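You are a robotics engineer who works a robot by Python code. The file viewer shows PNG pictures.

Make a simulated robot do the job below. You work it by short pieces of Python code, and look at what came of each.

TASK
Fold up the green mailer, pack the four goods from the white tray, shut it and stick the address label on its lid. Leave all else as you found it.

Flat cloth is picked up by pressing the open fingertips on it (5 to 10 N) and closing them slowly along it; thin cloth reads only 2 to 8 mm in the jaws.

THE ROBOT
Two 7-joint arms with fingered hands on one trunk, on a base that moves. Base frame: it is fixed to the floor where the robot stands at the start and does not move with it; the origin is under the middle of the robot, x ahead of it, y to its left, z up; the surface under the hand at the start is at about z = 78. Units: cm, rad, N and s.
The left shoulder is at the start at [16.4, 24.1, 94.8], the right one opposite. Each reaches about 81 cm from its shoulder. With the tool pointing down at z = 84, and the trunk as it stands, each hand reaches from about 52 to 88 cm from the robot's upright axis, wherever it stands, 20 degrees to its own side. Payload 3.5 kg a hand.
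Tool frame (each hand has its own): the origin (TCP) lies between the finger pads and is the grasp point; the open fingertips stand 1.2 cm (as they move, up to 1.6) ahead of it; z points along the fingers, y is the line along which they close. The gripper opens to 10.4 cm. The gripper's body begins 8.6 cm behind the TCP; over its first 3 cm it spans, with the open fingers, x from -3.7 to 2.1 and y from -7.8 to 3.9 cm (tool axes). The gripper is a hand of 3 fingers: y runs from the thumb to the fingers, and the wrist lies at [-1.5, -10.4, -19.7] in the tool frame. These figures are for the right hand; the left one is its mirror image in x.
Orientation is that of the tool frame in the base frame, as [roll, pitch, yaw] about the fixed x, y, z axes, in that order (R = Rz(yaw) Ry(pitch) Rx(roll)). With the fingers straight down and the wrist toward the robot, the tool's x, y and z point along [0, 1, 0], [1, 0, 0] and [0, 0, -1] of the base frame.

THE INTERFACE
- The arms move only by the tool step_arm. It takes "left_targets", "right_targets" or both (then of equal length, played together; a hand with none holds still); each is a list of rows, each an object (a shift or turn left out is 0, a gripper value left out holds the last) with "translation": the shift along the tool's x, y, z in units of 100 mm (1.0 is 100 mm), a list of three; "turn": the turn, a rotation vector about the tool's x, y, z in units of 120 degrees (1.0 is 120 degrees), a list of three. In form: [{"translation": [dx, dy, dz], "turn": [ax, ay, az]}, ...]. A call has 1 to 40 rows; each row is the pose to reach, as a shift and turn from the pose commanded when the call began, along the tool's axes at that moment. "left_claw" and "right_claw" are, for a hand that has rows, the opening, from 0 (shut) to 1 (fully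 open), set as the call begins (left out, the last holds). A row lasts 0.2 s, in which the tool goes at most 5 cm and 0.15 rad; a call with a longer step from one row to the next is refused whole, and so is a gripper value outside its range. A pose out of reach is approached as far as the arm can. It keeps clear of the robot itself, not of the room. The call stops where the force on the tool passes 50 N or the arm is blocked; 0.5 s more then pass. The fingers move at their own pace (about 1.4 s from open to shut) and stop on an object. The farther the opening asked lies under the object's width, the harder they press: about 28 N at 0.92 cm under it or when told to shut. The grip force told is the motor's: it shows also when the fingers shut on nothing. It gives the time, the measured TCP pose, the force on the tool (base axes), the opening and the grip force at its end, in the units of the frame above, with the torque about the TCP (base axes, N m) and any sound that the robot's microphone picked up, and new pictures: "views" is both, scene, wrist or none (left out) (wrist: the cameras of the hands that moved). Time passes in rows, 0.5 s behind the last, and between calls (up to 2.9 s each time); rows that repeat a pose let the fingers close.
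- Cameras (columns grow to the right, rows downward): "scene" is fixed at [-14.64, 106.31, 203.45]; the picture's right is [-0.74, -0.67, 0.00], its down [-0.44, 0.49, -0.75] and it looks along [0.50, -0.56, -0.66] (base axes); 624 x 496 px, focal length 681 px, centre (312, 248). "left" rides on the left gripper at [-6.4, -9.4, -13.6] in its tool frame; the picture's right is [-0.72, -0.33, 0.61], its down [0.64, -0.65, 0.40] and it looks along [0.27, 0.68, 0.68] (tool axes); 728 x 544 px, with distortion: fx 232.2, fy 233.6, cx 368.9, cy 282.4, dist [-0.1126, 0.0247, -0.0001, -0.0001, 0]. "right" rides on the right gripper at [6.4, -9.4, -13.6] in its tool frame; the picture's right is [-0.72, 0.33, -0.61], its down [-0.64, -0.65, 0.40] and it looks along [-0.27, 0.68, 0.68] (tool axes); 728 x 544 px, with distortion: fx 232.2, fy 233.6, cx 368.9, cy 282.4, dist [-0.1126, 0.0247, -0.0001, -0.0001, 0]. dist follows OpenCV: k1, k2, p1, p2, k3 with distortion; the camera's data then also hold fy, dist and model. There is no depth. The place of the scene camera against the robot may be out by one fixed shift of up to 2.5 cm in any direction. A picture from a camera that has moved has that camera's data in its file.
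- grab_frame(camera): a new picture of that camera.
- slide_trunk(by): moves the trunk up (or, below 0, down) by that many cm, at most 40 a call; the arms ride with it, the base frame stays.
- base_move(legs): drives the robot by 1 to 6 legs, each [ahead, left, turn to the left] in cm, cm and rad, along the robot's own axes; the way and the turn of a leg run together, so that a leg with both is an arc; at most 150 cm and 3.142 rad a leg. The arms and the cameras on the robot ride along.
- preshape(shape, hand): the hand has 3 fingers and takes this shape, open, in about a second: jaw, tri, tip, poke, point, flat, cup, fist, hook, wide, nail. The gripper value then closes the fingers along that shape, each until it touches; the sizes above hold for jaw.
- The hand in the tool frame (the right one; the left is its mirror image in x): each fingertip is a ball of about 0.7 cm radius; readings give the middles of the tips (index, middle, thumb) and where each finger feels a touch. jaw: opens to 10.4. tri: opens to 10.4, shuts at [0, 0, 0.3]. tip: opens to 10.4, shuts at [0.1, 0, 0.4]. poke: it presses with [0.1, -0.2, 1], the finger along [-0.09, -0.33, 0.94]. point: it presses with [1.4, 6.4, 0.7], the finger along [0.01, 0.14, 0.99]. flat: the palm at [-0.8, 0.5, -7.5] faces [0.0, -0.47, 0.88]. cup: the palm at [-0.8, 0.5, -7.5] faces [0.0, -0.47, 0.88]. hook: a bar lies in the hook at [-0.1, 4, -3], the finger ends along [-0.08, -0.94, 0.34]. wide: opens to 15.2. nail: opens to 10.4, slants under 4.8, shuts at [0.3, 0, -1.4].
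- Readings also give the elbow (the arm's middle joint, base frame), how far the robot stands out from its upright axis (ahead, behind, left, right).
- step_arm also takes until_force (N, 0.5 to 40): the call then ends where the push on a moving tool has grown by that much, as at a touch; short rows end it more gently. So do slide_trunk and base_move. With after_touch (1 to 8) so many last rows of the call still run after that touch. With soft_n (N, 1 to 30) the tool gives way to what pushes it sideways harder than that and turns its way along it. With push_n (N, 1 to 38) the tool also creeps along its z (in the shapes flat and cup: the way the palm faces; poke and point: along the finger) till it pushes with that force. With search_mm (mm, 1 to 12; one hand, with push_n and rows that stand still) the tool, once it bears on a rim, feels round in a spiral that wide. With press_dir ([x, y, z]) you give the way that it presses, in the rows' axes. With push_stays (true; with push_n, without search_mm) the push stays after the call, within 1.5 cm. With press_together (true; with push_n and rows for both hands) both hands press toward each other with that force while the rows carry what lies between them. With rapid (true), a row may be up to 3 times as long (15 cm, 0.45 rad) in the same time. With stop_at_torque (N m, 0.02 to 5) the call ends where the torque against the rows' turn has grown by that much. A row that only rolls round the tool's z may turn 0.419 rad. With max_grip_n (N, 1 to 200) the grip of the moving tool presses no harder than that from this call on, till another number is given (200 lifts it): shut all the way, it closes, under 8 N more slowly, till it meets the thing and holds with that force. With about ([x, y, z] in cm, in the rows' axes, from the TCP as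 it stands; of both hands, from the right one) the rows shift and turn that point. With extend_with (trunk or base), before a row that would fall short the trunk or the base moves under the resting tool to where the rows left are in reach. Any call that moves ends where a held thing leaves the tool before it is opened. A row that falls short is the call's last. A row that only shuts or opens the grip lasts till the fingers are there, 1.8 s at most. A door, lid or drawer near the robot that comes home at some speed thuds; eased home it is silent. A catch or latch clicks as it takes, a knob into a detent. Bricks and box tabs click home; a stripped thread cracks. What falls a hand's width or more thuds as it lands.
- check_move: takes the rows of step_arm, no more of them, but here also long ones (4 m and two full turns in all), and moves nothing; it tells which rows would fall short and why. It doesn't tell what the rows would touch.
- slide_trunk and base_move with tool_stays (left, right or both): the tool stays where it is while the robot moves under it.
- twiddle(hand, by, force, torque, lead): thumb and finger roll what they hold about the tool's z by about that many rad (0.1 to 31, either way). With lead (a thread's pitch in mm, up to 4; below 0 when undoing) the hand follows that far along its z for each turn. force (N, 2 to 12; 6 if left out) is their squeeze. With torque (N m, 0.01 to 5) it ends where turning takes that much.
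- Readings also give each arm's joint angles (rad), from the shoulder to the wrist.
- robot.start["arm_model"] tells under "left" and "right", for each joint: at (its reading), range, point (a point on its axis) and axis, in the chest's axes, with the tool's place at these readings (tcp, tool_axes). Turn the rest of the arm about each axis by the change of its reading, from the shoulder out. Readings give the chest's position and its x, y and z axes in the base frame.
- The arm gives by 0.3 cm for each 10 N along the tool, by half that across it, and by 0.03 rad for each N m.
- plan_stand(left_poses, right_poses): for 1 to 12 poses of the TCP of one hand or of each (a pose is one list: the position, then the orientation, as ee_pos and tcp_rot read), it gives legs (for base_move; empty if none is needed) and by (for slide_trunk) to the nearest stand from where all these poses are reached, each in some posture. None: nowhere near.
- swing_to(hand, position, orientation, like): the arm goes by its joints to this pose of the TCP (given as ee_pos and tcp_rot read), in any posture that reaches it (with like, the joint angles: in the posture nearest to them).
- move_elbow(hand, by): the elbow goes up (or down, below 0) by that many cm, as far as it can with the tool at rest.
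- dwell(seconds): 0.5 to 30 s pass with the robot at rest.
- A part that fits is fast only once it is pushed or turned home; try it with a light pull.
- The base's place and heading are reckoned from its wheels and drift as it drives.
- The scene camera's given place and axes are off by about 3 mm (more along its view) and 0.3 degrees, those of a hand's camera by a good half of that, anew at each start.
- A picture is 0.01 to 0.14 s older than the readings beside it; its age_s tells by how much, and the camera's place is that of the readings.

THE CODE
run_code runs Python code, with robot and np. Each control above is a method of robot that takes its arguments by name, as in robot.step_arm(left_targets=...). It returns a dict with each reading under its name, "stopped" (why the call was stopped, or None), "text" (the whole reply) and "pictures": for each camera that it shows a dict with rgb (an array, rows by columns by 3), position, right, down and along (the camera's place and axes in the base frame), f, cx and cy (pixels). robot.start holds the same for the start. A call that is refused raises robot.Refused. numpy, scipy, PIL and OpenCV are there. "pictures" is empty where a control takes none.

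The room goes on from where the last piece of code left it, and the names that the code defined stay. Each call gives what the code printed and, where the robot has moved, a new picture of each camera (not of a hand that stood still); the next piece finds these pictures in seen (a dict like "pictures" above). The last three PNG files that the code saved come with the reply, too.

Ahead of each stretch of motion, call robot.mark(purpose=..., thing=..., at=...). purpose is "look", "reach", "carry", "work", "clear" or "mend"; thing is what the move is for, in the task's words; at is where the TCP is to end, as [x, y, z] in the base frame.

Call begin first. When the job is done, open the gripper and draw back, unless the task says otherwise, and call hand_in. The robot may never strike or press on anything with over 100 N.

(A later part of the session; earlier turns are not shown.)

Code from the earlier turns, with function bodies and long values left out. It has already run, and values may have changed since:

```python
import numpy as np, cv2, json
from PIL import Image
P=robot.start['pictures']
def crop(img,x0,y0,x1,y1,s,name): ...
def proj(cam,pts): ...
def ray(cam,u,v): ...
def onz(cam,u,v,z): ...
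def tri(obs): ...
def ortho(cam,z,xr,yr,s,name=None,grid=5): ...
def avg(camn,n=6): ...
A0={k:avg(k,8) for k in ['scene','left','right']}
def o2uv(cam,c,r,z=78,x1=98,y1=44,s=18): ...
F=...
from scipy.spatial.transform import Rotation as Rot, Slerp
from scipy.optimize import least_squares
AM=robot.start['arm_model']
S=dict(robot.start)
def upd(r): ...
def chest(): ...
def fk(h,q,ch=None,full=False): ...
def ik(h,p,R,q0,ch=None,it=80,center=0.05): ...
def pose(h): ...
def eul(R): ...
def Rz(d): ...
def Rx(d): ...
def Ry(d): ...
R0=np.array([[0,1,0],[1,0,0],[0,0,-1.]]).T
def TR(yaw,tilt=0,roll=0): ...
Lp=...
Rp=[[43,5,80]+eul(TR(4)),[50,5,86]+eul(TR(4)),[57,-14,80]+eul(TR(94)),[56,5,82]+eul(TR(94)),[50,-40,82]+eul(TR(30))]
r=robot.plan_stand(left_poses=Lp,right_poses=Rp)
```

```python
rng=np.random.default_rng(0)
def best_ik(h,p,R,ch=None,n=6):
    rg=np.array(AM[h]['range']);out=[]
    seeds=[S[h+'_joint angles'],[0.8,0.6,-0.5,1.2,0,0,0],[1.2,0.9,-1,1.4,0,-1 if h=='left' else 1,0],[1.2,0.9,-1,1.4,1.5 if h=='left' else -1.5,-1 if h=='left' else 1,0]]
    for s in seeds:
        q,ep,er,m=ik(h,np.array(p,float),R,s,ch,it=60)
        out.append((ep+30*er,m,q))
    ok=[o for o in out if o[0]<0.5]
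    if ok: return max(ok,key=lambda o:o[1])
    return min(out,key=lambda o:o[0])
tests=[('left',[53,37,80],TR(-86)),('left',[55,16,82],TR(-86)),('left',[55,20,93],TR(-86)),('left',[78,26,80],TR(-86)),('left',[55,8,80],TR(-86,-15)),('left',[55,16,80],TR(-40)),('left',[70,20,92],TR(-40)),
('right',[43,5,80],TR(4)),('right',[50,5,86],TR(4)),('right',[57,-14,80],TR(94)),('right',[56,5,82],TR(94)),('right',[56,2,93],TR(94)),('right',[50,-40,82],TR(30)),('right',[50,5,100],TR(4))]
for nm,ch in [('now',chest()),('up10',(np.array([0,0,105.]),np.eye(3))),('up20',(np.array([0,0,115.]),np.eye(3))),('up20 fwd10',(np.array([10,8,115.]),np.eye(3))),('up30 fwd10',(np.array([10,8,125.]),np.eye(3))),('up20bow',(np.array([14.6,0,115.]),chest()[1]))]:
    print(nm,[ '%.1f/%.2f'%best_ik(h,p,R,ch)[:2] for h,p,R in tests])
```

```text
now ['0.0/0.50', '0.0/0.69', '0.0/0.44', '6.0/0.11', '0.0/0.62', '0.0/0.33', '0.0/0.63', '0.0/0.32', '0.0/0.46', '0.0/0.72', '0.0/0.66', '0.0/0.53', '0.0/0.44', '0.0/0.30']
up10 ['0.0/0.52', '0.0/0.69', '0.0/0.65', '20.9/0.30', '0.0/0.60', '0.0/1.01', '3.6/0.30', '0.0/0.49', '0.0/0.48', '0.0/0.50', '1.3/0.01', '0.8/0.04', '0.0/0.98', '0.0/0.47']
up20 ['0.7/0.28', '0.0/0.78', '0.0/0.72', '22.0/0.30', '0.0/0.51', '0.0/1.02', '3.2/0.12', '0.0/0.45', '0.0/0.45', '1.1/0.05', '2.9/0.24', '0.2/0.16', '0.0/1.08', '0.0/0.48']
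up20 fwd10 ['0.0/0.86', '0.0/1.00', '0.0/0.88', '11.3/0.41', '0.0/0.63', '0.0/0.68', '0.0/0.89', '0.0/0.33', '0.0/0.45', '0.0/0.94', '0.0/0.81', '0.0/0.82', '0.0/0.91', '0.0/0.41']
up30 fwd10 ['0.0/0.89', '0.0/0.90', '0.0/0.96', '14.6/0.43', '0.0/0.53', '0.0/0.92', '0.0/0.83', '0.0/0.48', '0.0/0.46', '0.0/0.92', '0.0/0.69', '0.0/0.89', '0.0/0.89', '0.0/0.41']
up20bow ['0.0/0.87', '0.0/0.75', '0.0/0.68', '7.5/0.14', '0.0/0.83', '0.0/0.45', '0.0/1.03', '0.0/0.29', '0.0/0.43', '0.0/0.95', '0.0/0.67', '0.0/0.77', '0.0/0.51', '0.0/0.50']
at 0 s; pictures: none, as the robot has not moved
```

```python
def seg_len(a,b,step,ang):
    return max(np.linalg.norm(b[0]-a[0])/step,np.linalg.norm(Rot.from_matrix(b[1]@a[1].T).as_rotvec())/ang)
def lerp(a,b,t):
    return a[0]+(b[0]-a[0])*t, Rot.from_rotvec(Rot.from_matrix(b[1]@a[1].T).as_rotvec()*t).as_matrix()@a[1]
def sample(start,wps,step=3.5,ang=0.12,n=None,ease=True):
    W=[start]+[(np.array(p,float),R) for p,R in wps]
    L=np.array([max(1e-6,seg_len(W[i],W[i+1],step,ang)) for i in range(len(W)-1)]);C=np.r_[0,np.cumsum(L)]
    nn=max(1,int(np.ceil(C[-1]+(1 if ease and C[-1]>2 else 0))))
    if n is None: return nn
    w=np.ones(n)
    if ease and n>3: w[0]=w[-1]=0.5
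    ts=np.cumsum(w)/w.sum()*C[-1];out=[]
    for t in ts:
        i=min(len(L)-1,np.searchsorted(C,t,side='right')-1);out.append(lerp(W[i],W[i+1],min(1,(t-C[i])/L[i])))
    return out
def torows(start,ps):
    p0,Rs=start
    return [{'translation':(Rs.T@(p-p0)/10).tolist(),'turn':(Rot.from_matrix(Rs.T@R).as_rotvec()/np.radians(120)).tolist()} for p,R in ps]
def mk(L=None,R=None,step=3.5,ang=0.12,n=None,hold=0,ease=True,st=None):
    d={'left':L,'right':R};d={k:v for k,v in d.items() if v is not None}
    s={h:(st[h] if st and h in st else pose(h)) for h in d}
    N=n or max(sample(s[h],d[h],step,ang,ease=ease) for h in d)
    out={}
    for h in d:
        ps=sample(s[h],d[h],step,ang,N,ease);ps+=[ps[-1]]*hold
        out[h+'_targets']=torows(s[h],ps)
    return out
def rep(r,hs=('left','right')):
    print('t',r.get('t'),'stopped:',r.get('stopped'))
    for h in hs:
        print(' ',h,r[h+'_ee_pos'],'rot',r[h+'_tcp_rot'],'F',r[h+'_wrist_force'],'T',r[h+'_ft_torque'],'op',r[h+'_opening'],'grip',r[h+'_grasp_force'],'elb',r[h+'_elbow'])
        print('     tips',r[h+'_fingertips'],'q',r[h+'_joint angles'])
    known=set(robot.start.keys())
    for k,v in r.items():
        if k not in known: print('  ',k,':',v)
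def go(L=None,R=None,step=3.5,ang=0.12,n=None,hold=0,ease=True,lc=None,rc=None,st=None,quiet=False,**kw):
    a=mk(L,R,step,ang,n,hold,ease,st)
    if lc is not None:a['left_claw']=lc
    if rc is not None:a['right_claw']=rc
    r=upd(robot.step_arm(**a,**kw))
    if not quiet: rep(r,[h for h,v in(('left',L),('right',R)) if v is not None])
    return r
def chk(L=None,R=None,step=3.5,ang=0.12,n=None,st=None):
    r=robot.check_move(**mk(L,R,step,ang,n,st=st));print(r['text']);return r
# box frame (first guess)
BX={'c':np.array([55.4,10.75,78.5]),'yaw':3.9}
def B(u,v,z): return BX['c']+Rz(BX['yaw'])@np.array([u,v,z],float)
def Bi(p): return Rz(BX['yaw']).T@(np.array(p)-BX['c'])
def BR(yaw,tilt=0,roll=0): return TR(yaw+BX['yaw'],tilt,roll)
chk(L=[(B(2,7,4),BR(-90))],R=[(B(-14,-4,6),BR(0))])
chk(R=[(B(-14,-4,6),BR(0)),(B(-14,-4,0.5),BR(0)),(B(-8,-4,6),BR(0)),(B(-2,-4,6),BR(0))])
```

```text
every row is in reach
left fingertips at the last pose, as now bent (base frame): [[56.6, 12.0, 82.2], [58.3, 12.0, 82.1], [56.4, 23.7, 82.3]]
right fingertips at the last pose, as now bent (base frame): [[47.4, 6.8, 84.2], [47.6, 5.1, 84.1], [35.8, 5.4, 84.3]]
every row is in reach
right fingertips at the last pose, as now bent (base frame): [[59.4, 7.6, 84.2], [59.6, 5.9, 84.1], [47.7, 6.2, 84.3]]
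at 0 s; pictures: scene
```

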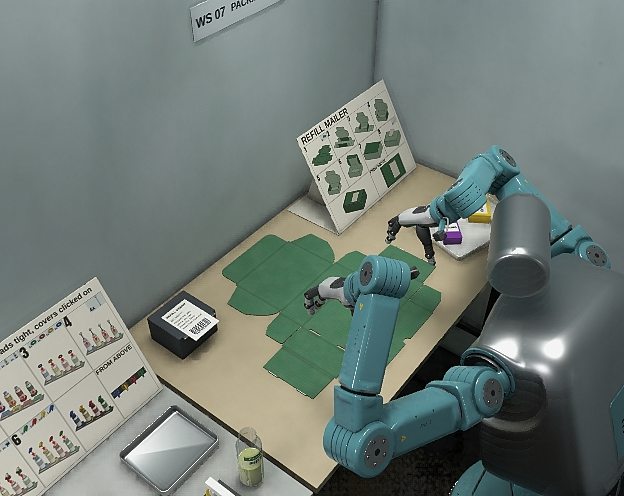

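```python
robot.mark(purpose='reach',thing='green mailer',at=B(-15,-4,4).tolist())
upd(robot.preshape(shape='nail',hand='right'));r=upd(robot.preshape(shape='nail',hand='left'));rep(r)
r=go(L=[(B(2,7,3.5),BR(-90))],R=[(B(-15,-4,3.5),BR(0))],lc=0.55,rc=0.3,ang=0.14,step=4)
```

```text
t 1.8 stopped: None
  left [41.29, 35.64, 106.02] rot [3.141, 0.0, 1.571] F [0.6, 0.7, -0.1] T [-0.03, 0.0, 0.04] op 10.32 grip 0.1 elb [22.62, 52.33, 103.75]
     tips [[-0.04, 5.8, 0.43], [0.91, -0.29, -4.22], [0.02, -5.91, 0.17]] q [2.899, 1.297, -1.306, 1.984, 1.868, -2.011, 0.766]
  right [47.27, 2.37, 98.89] rot [3.141, -0.001, 1.571] F [-0.7, 0.2, -0.9] T [-0.03, 0.0, 0.02] op 10.36 grip 0.1 elb [43.2, -24.92, 108.86]
     tips [[0.12, 5.85, 0.17], [-0.94, -0.31, -4.69], [-0.04, -6.02, 0.26]] q [2.44, 0.106, -1.145, 1.826, -1.669, 2.007, -1.485]
t 4.8 stopped: None
  left [56.95, 17.67, 81.82] rot [3.14, -0.006, 0.063] F [0.1, -0.2, 0.0] T [0.0, -0.06, 0.01] op 5.73 grip 0.1 elb [37.15, 46.32, 96.02]
     tips [[-0.01, 3.47, -0.76], [0.93, -0.22, -4.72], [0.06, -3.63, -0.89]] q [2.011, 0.913, -1.386, 1.724, 2.03, -1.265, -0.714]
  right [40.44, 5.83, 81.93] rot [3.139, 0.004, 1.638] F [0.5, 0.4, -0.9] T [-0.03, -0.03, -0.02] op 3.07 grip 0.0 elb [43.17, -20.19, 108.26]
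     tips [[0.24, 2.33, -1.23], [-0.83, -0.46, -4.74], [0.08, -2.3, -1.44]] q [2.449, -0.035, -1.566, 2.194, -1.74, 1.656, -0.981]
   left joints allow a turn about the tool's z of : [2.269, -3.84]
   right joints allow a turn about the tool's z of : [4.712, -1.571]
at 5 s; pictures: scene, right, left
```

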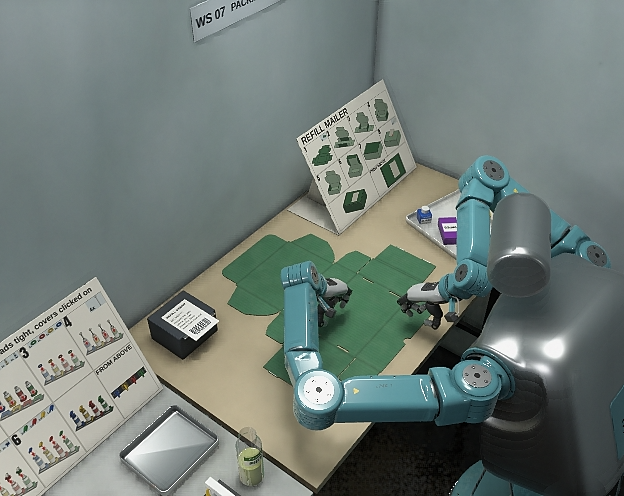

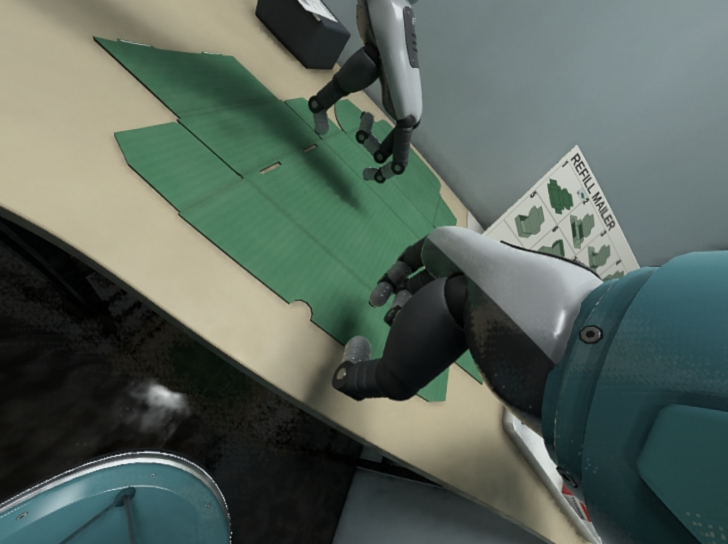

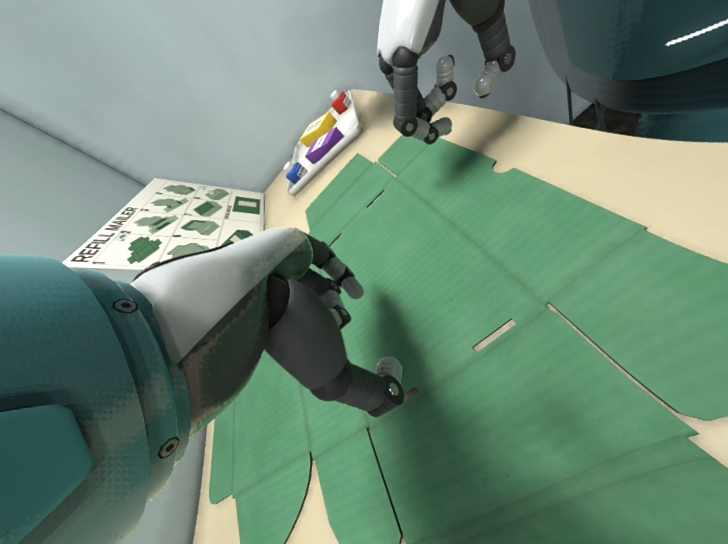

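```python
A1={k:avg(k,6) for k in ['scene','left','right']}
def crop2(img,x0,y0,x1,y1,s): return np.array(Image.fromarray(np.asarray(img).astype(np.uint8)[y0:y1,x0:x1]).resize((int((x1-x0)*s),int((y1-y0)*s)),Image.LANCZOS))
def gam(im,g=0.6): return (255*(im/255.)**g).astype(np.uint8)
a=gam(crop2(A1['right']['rgb'],310,250,450,410,5));b=gam(crop2(A1['left']['rgb'],380,10,520,170,5))
Image.fromarray(np.hstack([a,b])).save('a.png')
a=gam(crop2(A1['right']['rgb'],295,60,435,220,5));b=gam(crop2(A1['left']['rgb'],290,260,430,420,5))
Image.fromarray(np.hstack([a,b])).save('b.png')
Image.fromarray(np.hstack([ortho(A1['left'],78.5,(36,76),(-10,34),16),ortho(A1['right'],78.5,(36,76),(-10,34),16)])).save('c.png')
```

```text
at 5 s; pictures: a.png, b.png, c.png
```

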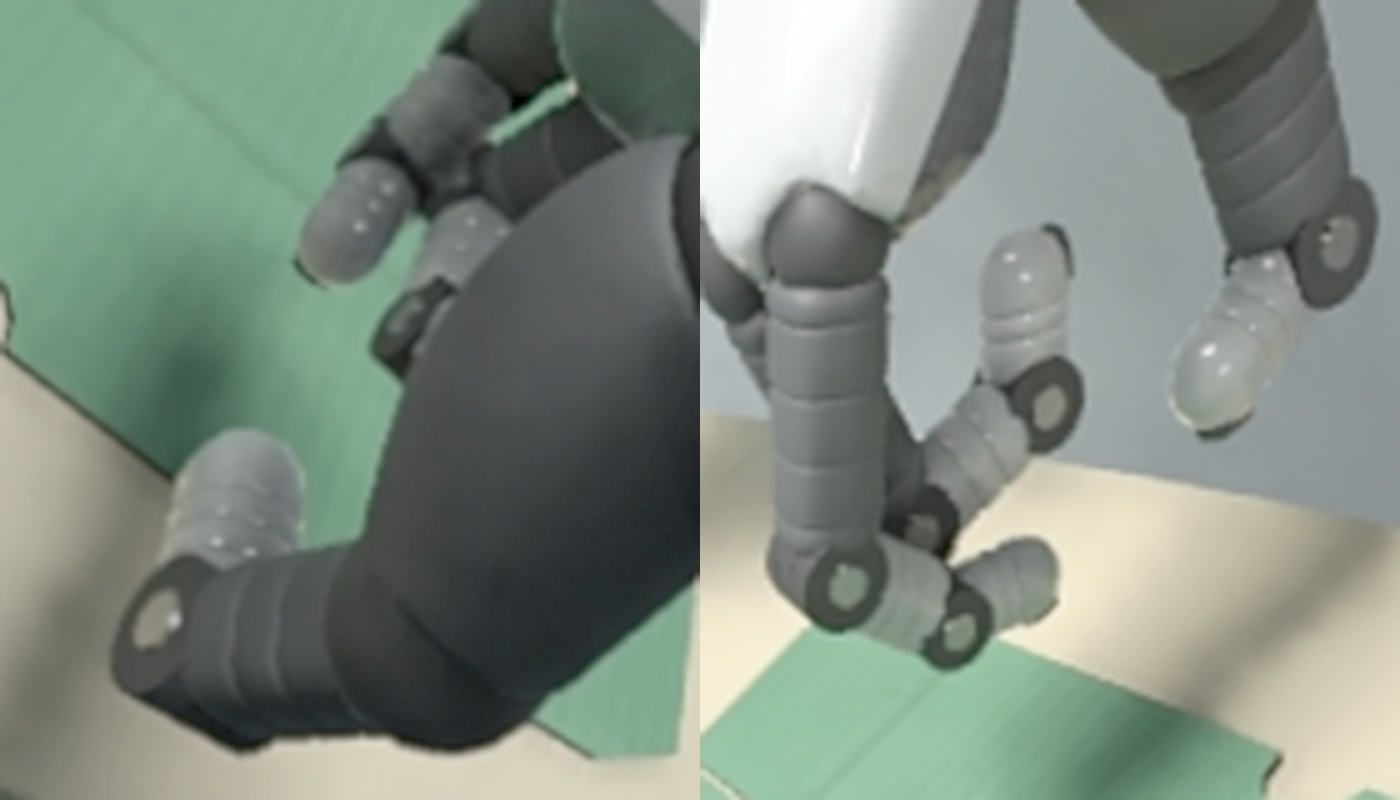

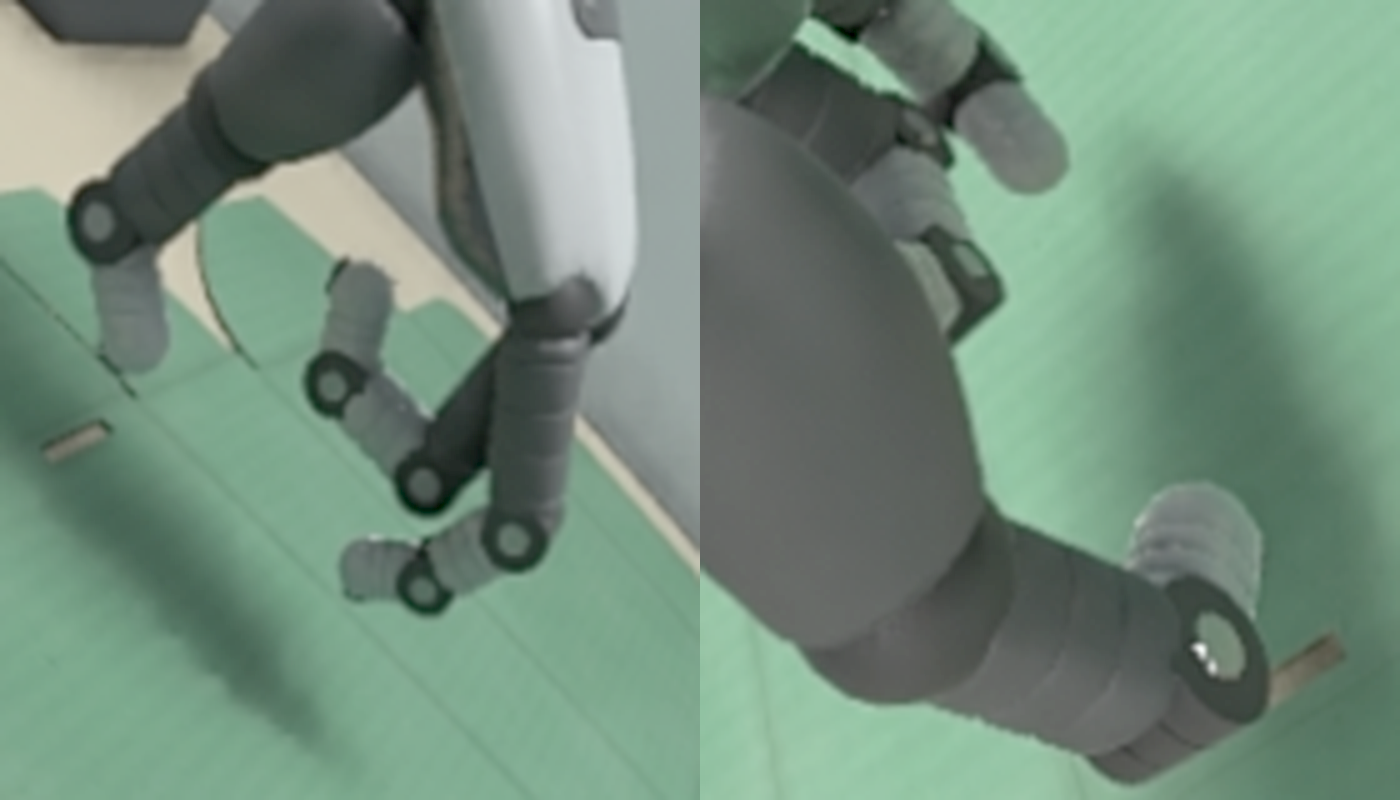

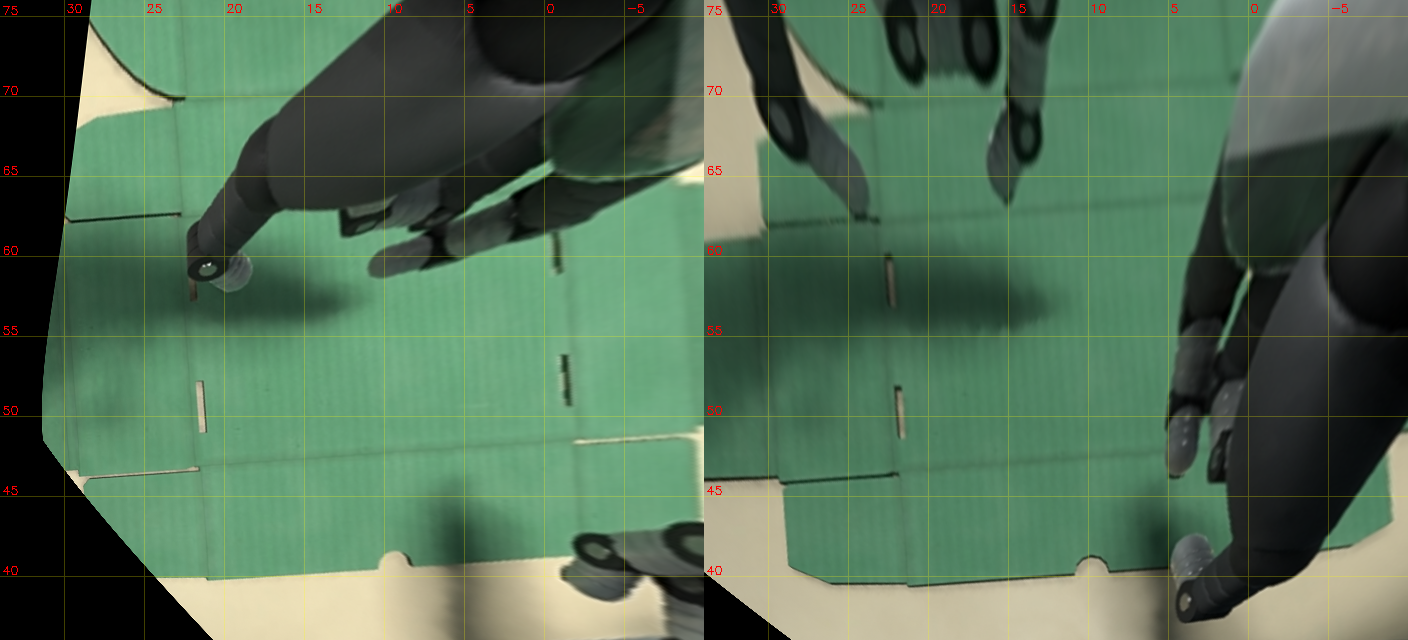

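```python
def on_tool_plane(cam,u,v,h,x=0):
    p,R=pose(h);d=ray(cam,u,v);n=R[:,0]
    t=(x-(cam['position']-p)@n)/(d@n);return R.T@(cam['position']+t*d-p)
# left hand seen by right camera (b.png left half)
for nm,(c,r_) in {'th_ip':(97,220),'th_tip':(135,340),'ix_pip':(514,541),'ix_dip':(421,588),'ix_tip':(367,567),'ix_mcp':(555,310),'th_mcp':(215,130)}.items():
    print(nm,on_tool_plane(A1['right'],295+c/5-.5,60+r_/5-.5,'left',-0.5 if 'tip' not in nm else 0))
robot.mark(purpose='work',thing='green mailer',at=B(2,7,0).tolist())
r=go(L=[(B(2,7,-1.2),BR(-90))],step=0.6,ease=False,until_force=3)
```

```text
th_ip [-0.5  -5.91 -2.28]
th_tip [-0.   -4.09 -0.68]
ix_pip [-0.5   5.13 -4.01]
ix_dip [-0.5   4.36 -1.66]
ix_tip [-0.    3.12 -0.81]
ix_mcp [-0.5   2.56 -7.78]
th_mcp [-0.5  -4.72 -5.36]
t 7.0 stopped: stopped in row 8 (left hand): the force on the tool changed by as much as was asked; the commanded pose now lies on the row's line, as far along as the tool got
  left [56.68, 17.86, 78.48] rot [-3.14, 0.009, 0.068] F [-0.1, 0.4, 0.0] T [-0.03, -0.01, 0.0] op 5.66 grip 0.1 elb [36.78, 46.56, 94.83]
     tips [[-0.01, 3.47, -0.76], [0.93, -0.22, -4.72], [0.01, -3.61, -0.88]] q [1.97, 0.932, -1.438, 1.747, 2.009, -1.201, -0.742]
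   left_touch : [None, None, [0.38, -3.39, 0.14]]
   left joints allow a turn about the tool's z of : [2.443, -3.84]
   stopped in row 8 (left hand) : the force on the tool changed by as much as was asked; the commanded pose now lies on the row's line, as far along as the tool got
at 7 s; pictures: scene, left
```

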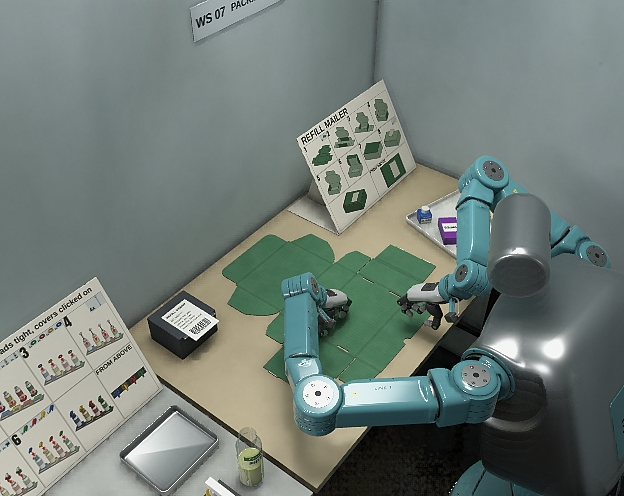

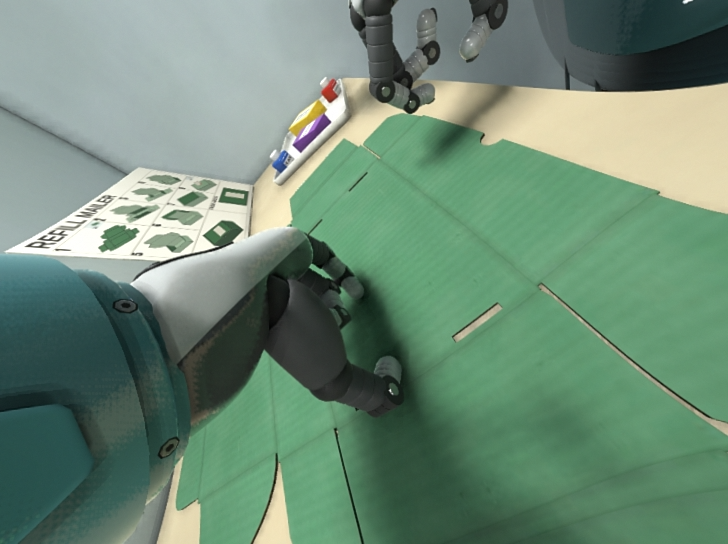

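```python
def hold(h,N=8,rows=4,**kw):
    r=upd(robot.step_arm(**{h+'_targets':[{'translation':[0,0,0]}]*rows},push_n=N,push_stays=True,**kw));rep(r,[h]);return r
r=hold('left',8)
BX={'c':np.array([55.25,10.8,78.35]),'yaw':3.9}
def orthoB(cam,z,ur,vr,s,grid=5):
    us=np.arange(ur[1],ur[0],-1/s); vs=np.arange(vr[1],vr[0],-1/s)
    U,V=np.meshgrid(us,vs,indexing='ij')
    W=np.stack([U,V,np.full_like(U,z)],-1)@Rz(BX['yaw']).T+BX['c']
    uv=proj(cam,W).astype(np.float32)
    im=cv2.remap(np.asarray(cam['rgb']).astype(np.uint8),uv[...,0],uv[...,1],cv2.INTER_CUBIC).copy()
    ov=im.copy()
    if grid:
        for x in np.arange(np.ceil(ur[0]/grid)*grid,ur[1],grid):
            r=int(round((ur[1]-x)*s));cv2.line(ov,(0,r),(im.shape[1],r),(255,255,0),1)
            for I in(im,ov):cv2.putText(I,'%g'%x,(2,r-2),0,0.4,(255,0,0),1)
        for y in np.arange(np.ceil(vr[0]/grid)*grid,vr[1],grid):
            c=int(round((vr[1]-y)*s));cv2.line(ov,(c,0),(c,im.shape[0]),(255,255,0),1)
            for I in(im,ov):cv2.putText(I,'%g'%y,(c+2,12),0,0.4,(255,0,0),1)
    return cv2.addWeighted(im,0.75,ov,0.25,0)
def save(im,n): Image.fromarray(im).save(n)
A2={k:avg(k,5) for k in ['left','right']}
save(orthoB(A0['right'],0,(-20,40),(-30,30),20),'a.png')
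save(orthoB(A2['left'],0,(-20,20),(-30,30),20),'b.png')
save(orthoB(A2['right'],0,(-20,20),(-30,30),20),'c.png')
```

```text
t 8.0 stopped: None
  left [56.8, 17.94, 78.46] rot [3.14, 0.002, 0.078] F [-0.5, -0.4, 8.3] T [0.09, 0.03, 0.01] op 5.66 grip 0.1 elb [36.84, 46.49, 94.67]
     tips [[-0.03, 3.47, -0.76], [0.93, -0.22, -4.72], [-0.07, -3.69, -0.79]] q [1.967, 0.934, -1.436, 1.751, 2.004, -1.192, -0.735]
   left_mean force : [-0.59, 0.27, 6.57]
   left_still pressing with : 8
   left_touch : [[-0.38, 3.4, 0.11], None, [0.32, -3.39, 0.08]]
   right_mean force : [0.06, 0.26, -0.05]
   left joints allow a turn about the tool's z of : [2.443, -3.665]
at 8 s; pictures: scene, a.png, b.png, c.png
```

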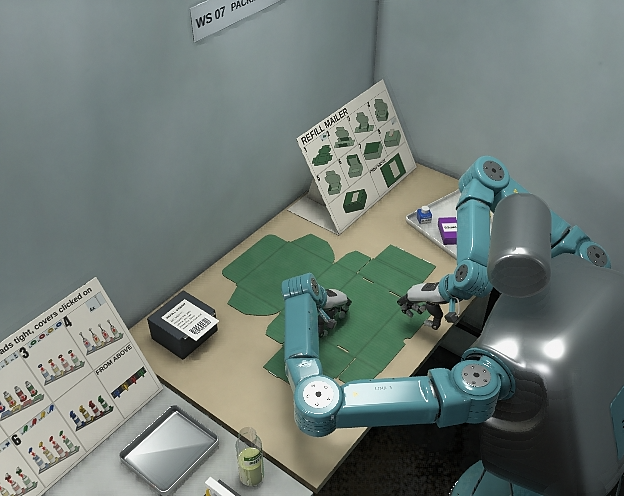

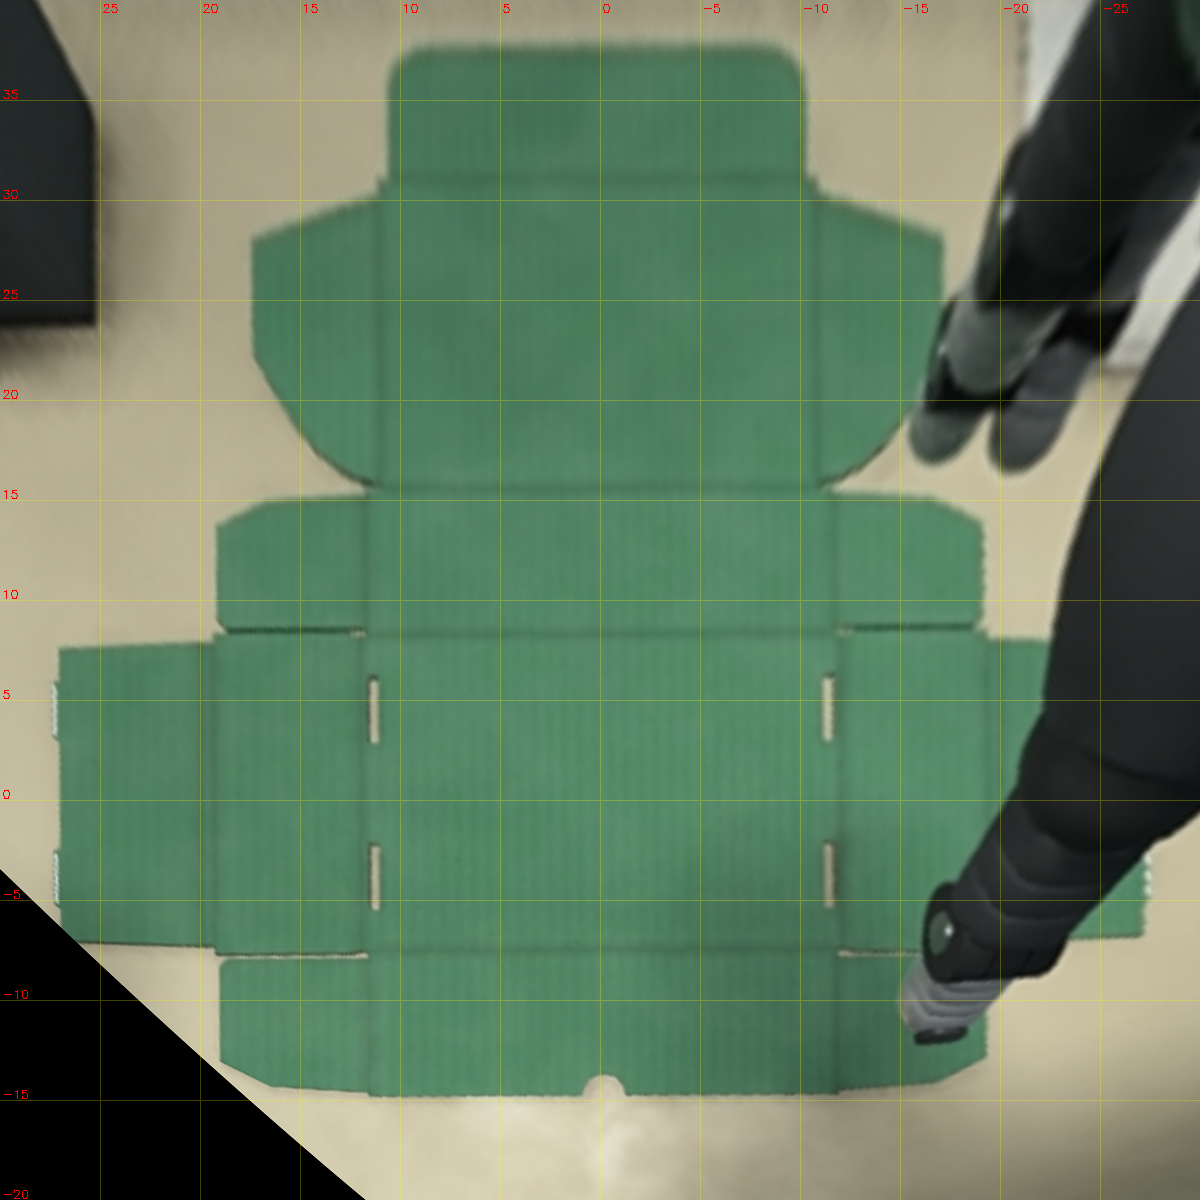

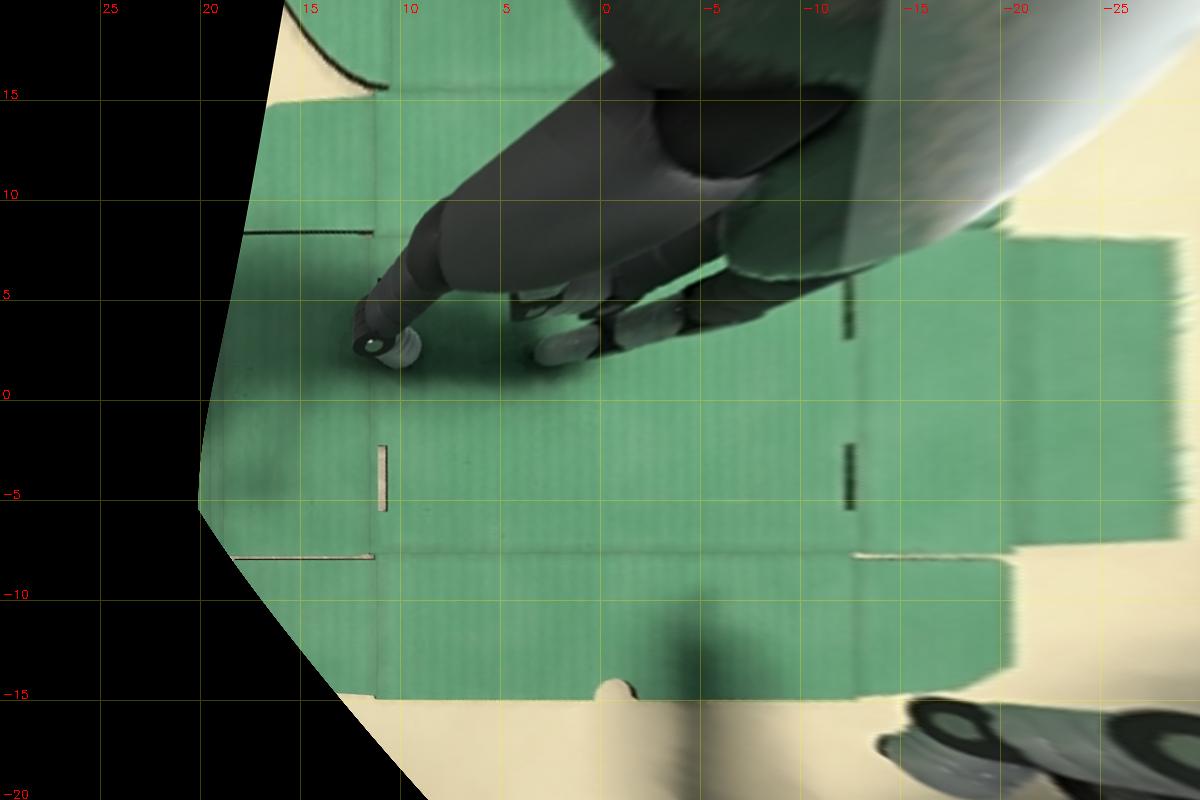

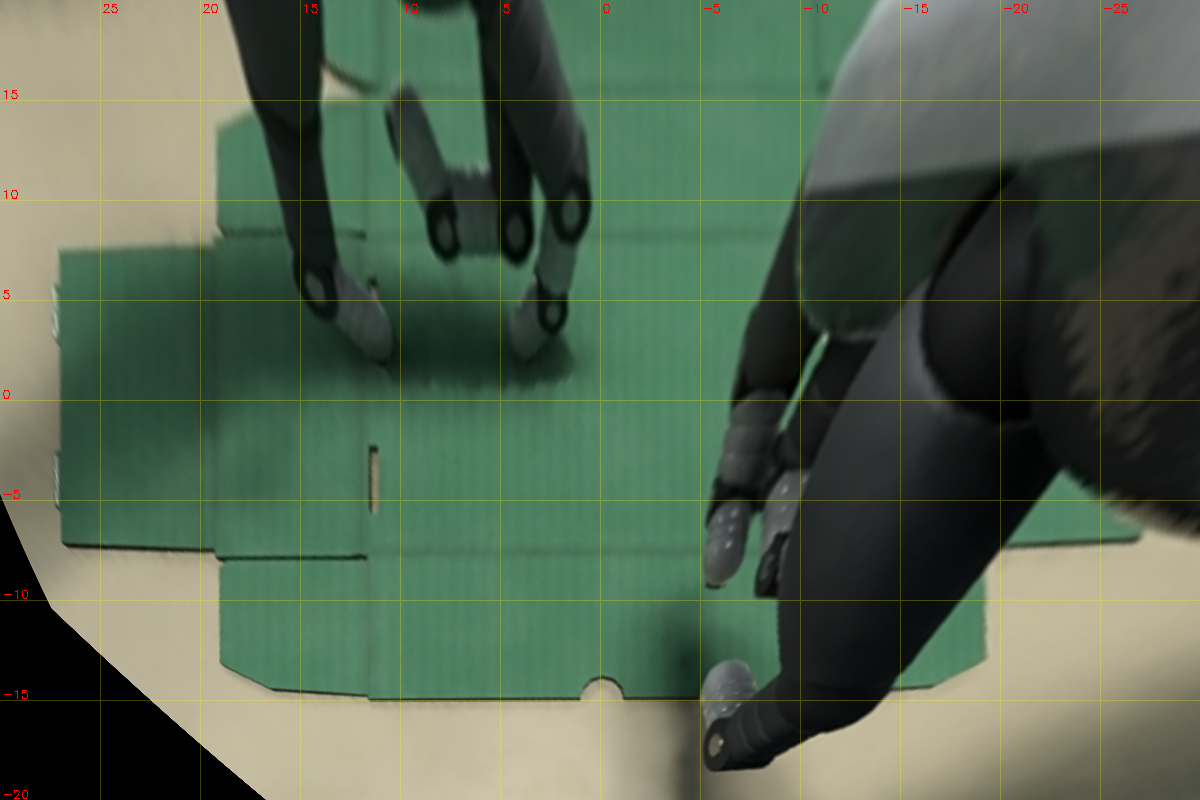

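```python
obs=[]
def addB(name,cam,h,c,r,u1=20,v1=30,s=20):
    obs.append((name,cam,h,proj(cam,B(u1-r/s,v1-c/s,0))))
for k,(a,b) in F.items():
    if k=='dispenser':continue
    obs.append((k,A0['right'],'right',o2uv(A0['right'],*a)));obs.append((k,A0['left'],'left',o2uv(A0['left'],*b)))
for k,p in {'slotLFbot':(383,511),'slotLFtop':(383,446),'slotRFbot':(850,510),'slotRBbot':(849,339),'notch':(615,679),'frontL':(375,699),'hingeL':(388,88),'innerRF':(1183,539),'earFR':(1016,666),'gapFL':(374,556),'gapFR':(852,555)}.items(): addB(k,A2['left'],'left',*p)
for k,p in {'slotLFbot':(374,513),'slotLFtop':(374,446),'notch':(602,678),'frontL':(369,700),'innerLB':(59,252),'innerLF':(62,545),'innerRF':(1141,540),'earFL':(220,663),'earFR':(987,658),'gapFL':(367,556)}.items(): addB(k,A2['right'],'right',*p)
for k,p in {'slotRBbot':(828,741),'innerRF':(1144,936),'earFR':(987,1056),'gapFL':(368,955),'gapFR':(838,953),'slotLFtop':(375,844)}.items(): addB(k,A0['right'],'right',*p,u1=40)
# scene camera picks (from o_scene.png, z=78, s=11)
for k,(c,r_) in {'innerLB':(167,434),'innerLF':(179,594),'dustL':(258,202),'dustR':(638,172),'earBL':(249,362),'notch':(484,647),'slotLBtop':(342,437),'earFR':(693,620),'innerRF':(774,549),'hingeL':(333,331),'hingeR':(582,316)}.items():
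    obs.append((k,P['scene'],'scene',proj(P['scene'],[100-r_/11,55-c/11,78])))
names=sorted({o[0] for o in obs});hs=['left','right','scene']
def fixcam(cam,x):
    c=dict(cam);M=np.array([cam['right'],cam['down'],cam['along']]).T
    c['position']=cam['position']+M@x[:3];M2=M@Rot.from_rotvec(x[3:6]).as_matrix()
    c['right'],c['down'],c['along']=M2.T;return c
p0=np.array([onz([o for o in obs if o[0]==n][0][1],*[o for o in obs if o[0]==n][0][3],78.35)[:2] for n in names])
def res(x):
    out=[]
    for n,cam,h,uv in obs:
        i=hs.index(h);j=names.index(n)
        out+=list((proj(fixcam(cam,x[6*i:6*i+6]),np.r_[x[18+2*j:20+2*j],78.35])-uv)/0.8)
    for i in range(2): out+=list(x[6*i:6*i+3]/0.2)+list(x[6*i+3:6*i+6]/0.0035)
    out+=list(x[12:15]/1.5)+list(x[15:18]/0.005)
    return np.array(out)
sol=least_squares(res,np.r_[np.zeros(18),p0.ravel()]);X=sol.x
CAL={h:X[6*i:6*i+6] for i,h in enumerate(hs)}
for h in hs:print(h,CAL[h][:3],np.degrees(CAL[h][3:]))
print('rms',np.sqrt(np.mean(sol.fun[:-18]**2))*0.8)
for j,n in enumerate(names):print(n,Bi(np.r_[X[18+2*j:20+2*j],78.35])[:2])
```

```text
left [ 0.12 -0.05 -0.  ] [-0.31  0.13  0.12]
right [ 0.29  0.14 -0.07] [-0.27 -0.11 -0.01]
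scene [ 0.72 -1.1   0.89] [0.04 0.14 0.14]
rms 0.32842823701709745
dustL [27.83 16.99]
dustR [ 28.03 -17.58]
earBL [13.47 18.83]
earBR [ 13.66 -19.48]
earFL [-13.23  18.75]
earFR [-13.05 -19.74]
frontL [-14.99  11.33]
gapFL [-7.87 11.4 ]
gapFR [ -7.81 -12.19]
hingeL [15.47 10.78]
hingeR [ 15.47 -11.39]
innerLB [ 7.39 26.75]
innerLF [-7.21 26.72]
innerRF [ -7.   -27.61]
lidL [30.85 10.53]
lidR [ 30.88 -11.2 ]
notch [-13.93  -0.47]
slotLBtop [ 5.99 10.97]
slotLFbot [-5.65 10.99]
slotLFtop [-2.39 10.98]
slotRBbot [  2.81 -11.78]
slotRBtop [  6.04 -11.78]
slotRFbot [ -5.59 -11.85]
at 8 s; pictures: none, as the robot has not moved
```

```python
BX={'c':B(0.2,-0.41,0),'yaw':3.9+0.17}
def cam(n,k=3): return fixcam(avg(n,k),CAL[n])
def Hm(R=np.eye(3),t=(0,0,0)):
    M=np.eye(4);M[:3,:3]=R;M[:3,3]=t;return M
ANG=dict(front=0,back=0,lid=0,tuck=0,dL=0,dR=0,eFL=0,eFR=0,eBL=0,eBR=0,sL=0,sR=0,t1L=0,t2L=0,t1R=0,t2R=0)
D2,W2=7.92,11.87
def frames(a):
    # each panel: local x away from its crease, local y along the crease, z the inner face's normal
    def child(par,t,yaw,ang): return par@Hm(t=t)@Hm(Rz(yaw))@Hm(Ry(-ang))
    b=Hm(Rz(BX['yaw']),BX['c']+[0,0,-0.09]);f={'base':b}
    f['front']=child(b,(-D2,0,0),180,a['front']);f['back']=child(b,(D2,0,0),0,a['back'])
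    f['lid']=child(f['back'],(7.33,0,0),0,a['lid']);f['tuck']=child(f['lid'],(15.4,0,0),0,a['tuck'])
    for s,sg in(('L',1),('R',-1)):
        f['d'+s]=child(f['lid'],(0,10.9*sg,0),90*sg,a['d'+s]);f['eB'+s]=child(f['back'],(0,11.62*sg,0),90*sg,a['eB'+s]);f['eF'+s]=child(f['front'],(0,-11.62*sg,0),-90*sg,a['eF'+s])
        f['s'+s]=child(b,(0,W2*sg,0),90*sg,a['s'+s]);f['t1'+s]=child(f['s'+s],(7.4,0,0),0,a['t1'+s]);f['t2'+s]=child(f['t1'+s],(0.63,0,0),0,a['t2'+s])
    return f
ear=np.array([(0,0.25),(7.1,0.25),(7.58,0.7),(7.58,5.45),(5.0,6.65),(0,7.0)]);dust=np.array([(0,0.1),(1.8,0.8),(3.2,2),(5,4.3),(6.4,6.7),(6.4,12.5),(0,14.5)])
PO={'base':[(-D2,-W2),(D2,-W2),(D2,W2),(-D2,W2)],'front':[(0,-11.7),(7.25,-11.7),(7.25,-1.05),(6.2,0),(7.25,1.05),(7.25,11.7),(0,11.7)],'back':[(0,-11.7),(7.33,-11.7),(7.33,11.7),(0,11.7)],
'lid':[(0,-10.9),(15.4,-10.9),(15.4,10.9),(0,10.9)],'tuck':[(0,-10.45),(5,-10.45),(6.3,-9.9),(6.8,-8.6),(6.8,8.6),(6.3,9.9),(5,10.45),(0,10.45)],
'dL':dust*[1,-1],'dR':dust,'eBL':ear*[1,-1],'eBR':ear,'eFL':ear,'eFR':ear*[1,-1]}
for s in'LR':
    PO['s'+s]=[(0,-8),(7.4,-8),(7.4,8),(0,8)];PO['t1'+s]=[(0,-7.6),(.63,-7.6),(.63,7.6),(0,7.6)]
    PO['t2'+s]=[(0,-7.6),(7.25,-7.3),(7.25,-5.5),(7.6,-5.5),(7.6,-2.8),(7.25,-2.8),(7.25,2.8),(7.6,2.8),(7.6,5.5),(7.25,5.5),(7.25,7.3),(0,7.6)]
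def PP(name,x,y,z=0,a=None): return (frames({**ANG,**(a or {})})[name]@np.array([x,y,z,1.]))[:3]
def overlay(c,a=None,s=2,only=None,box=None,g=0.8,extra=()):
    f=frames({**ANG,**(a or {})});im=gam(cv2.resize(c['rgb'],None,fx=s,fy=s,interpolation=cv2.INTER_CUBIC),g).copy()
    for n,po in PO.items():
        if only is not None and n not in only: continue
        po=np.array(po,float);po=np.vstack([po,po[:1]]);q=np.vstack([np.linspace(po[i],po[i+1],14) for i in range(len(po)-1)])
        W=(np.c_[q,np.zeros(len(q)),np.ones(len(q))]@f[n].T)[:,:3];uv=(proj(c,W)+0.5)*s-0.5
        ok=((W-c['position'])@c['along'])/np.linalg.norm(W-c['position'],axis=1)>0.35
        for i in range(len(uv)-1):
            if ok[i] and ok[i+1]: cv2.line(im,tuple(np.int32(uv[i]*8)),tuple(np.int32(uv[i+1]*8)),(255,40,40),1,cv2.LINE_AA,3)
    for p in extra: cv2.circle(im,tuple(np.int32((proj(c,p)+.5)*s)),4,(0,255,255),1)
    if box: im=im[int(box[1]*s):int(box[3]*s),int(box[0]*s):int(box[2]*s)]
    return im
def at(pt,R,off): return (np.array(pt)-R@np.array(off),R)
def tipw(h,i):
    p,R=pose(h);return p+R@np.array(S[h+'_fingertips'][i])
NR=np.array([-0.27,-2.08,-0.44]);Rs=BR(0,15)
robot.mark(purpose='reach',thing='green mailer front wall',at=at(B(-16,-4,-0.2),Rs,NR)[0].tolist())
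r=go(R=[at(B(-16,-4,0.7),Rs,NR)],step=2)
r=go(R=[at(B(-16,-4,-0.9),Rs,NR)],step=0.35,ease=False,until_force=2)
p,R=pose('right');print('nail',Bi(p+R@NR))
save(overlay(cam('right'),box=(80,0,560,440),s=2.5),'a.png')
```

```text
t 9.0 stopped: None
  right [41.35, 5.69, 80.25] rot [2.957, -0.001, 1.636] F [1.3, 0.4, 0.2] T [0.01, 0.02, 0.03] op 3.07 grip 0.0 elb [42.7, -17.64, 108.06]
     tips [[0.24, 2.33, -1.23], [-0.83, -0.46, -4.74], [0.08, -2.3, -1.44]] q [2.475, -0.119, -1.674, 2.271, -1.908, 1.709, -0.812]
   left_still pressing with : 8
   left_touch : [[-0.28, 3.34, 0.18], None, [0.37, -3.4, 0.1]]
   right hand out of reach, approached as far as the arm can : row 3 (row 3: the arm would meet the robot's body; short by 0.5 cm and 0.035 rad)
   right joints allow a turn about the tool's z of : [4.712, -0.349]
t 9.4 stopped: None
  right [41.34, 5.68, 80.25] rot [2.96, -0.001, 1.64] F [0.4, -0.1, 0.3] T [0.02, 0.0, 0.04] op 3.07 grip 0.0 elb [42.7, -17.64, 108.06]
     tips [[0.24, 2.33, -1.23], [-0.83, -0.46, -4.74], [0.08, -2.3, -1.44]] q [2.475, -0.119, -1.674, 2.271, -1.908, 1.709, -0.812]
   left_still pressing with : 8
   left_touch : [[-0.27, 3.44, 0.15], None, [0.24, -3.44, 0.29]]
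   right hand out of reach, approached as far as the arm can : row 1 (row 1: the arm would meet the robot's body; short by 0.3 cm and 0.017 rad)
   right joints allow a turn about the tool's z of : [4.712, -0.349]
nail [-16.56  -3.98   1.96]
at 9 s; pictures: scene, right, a.png
```

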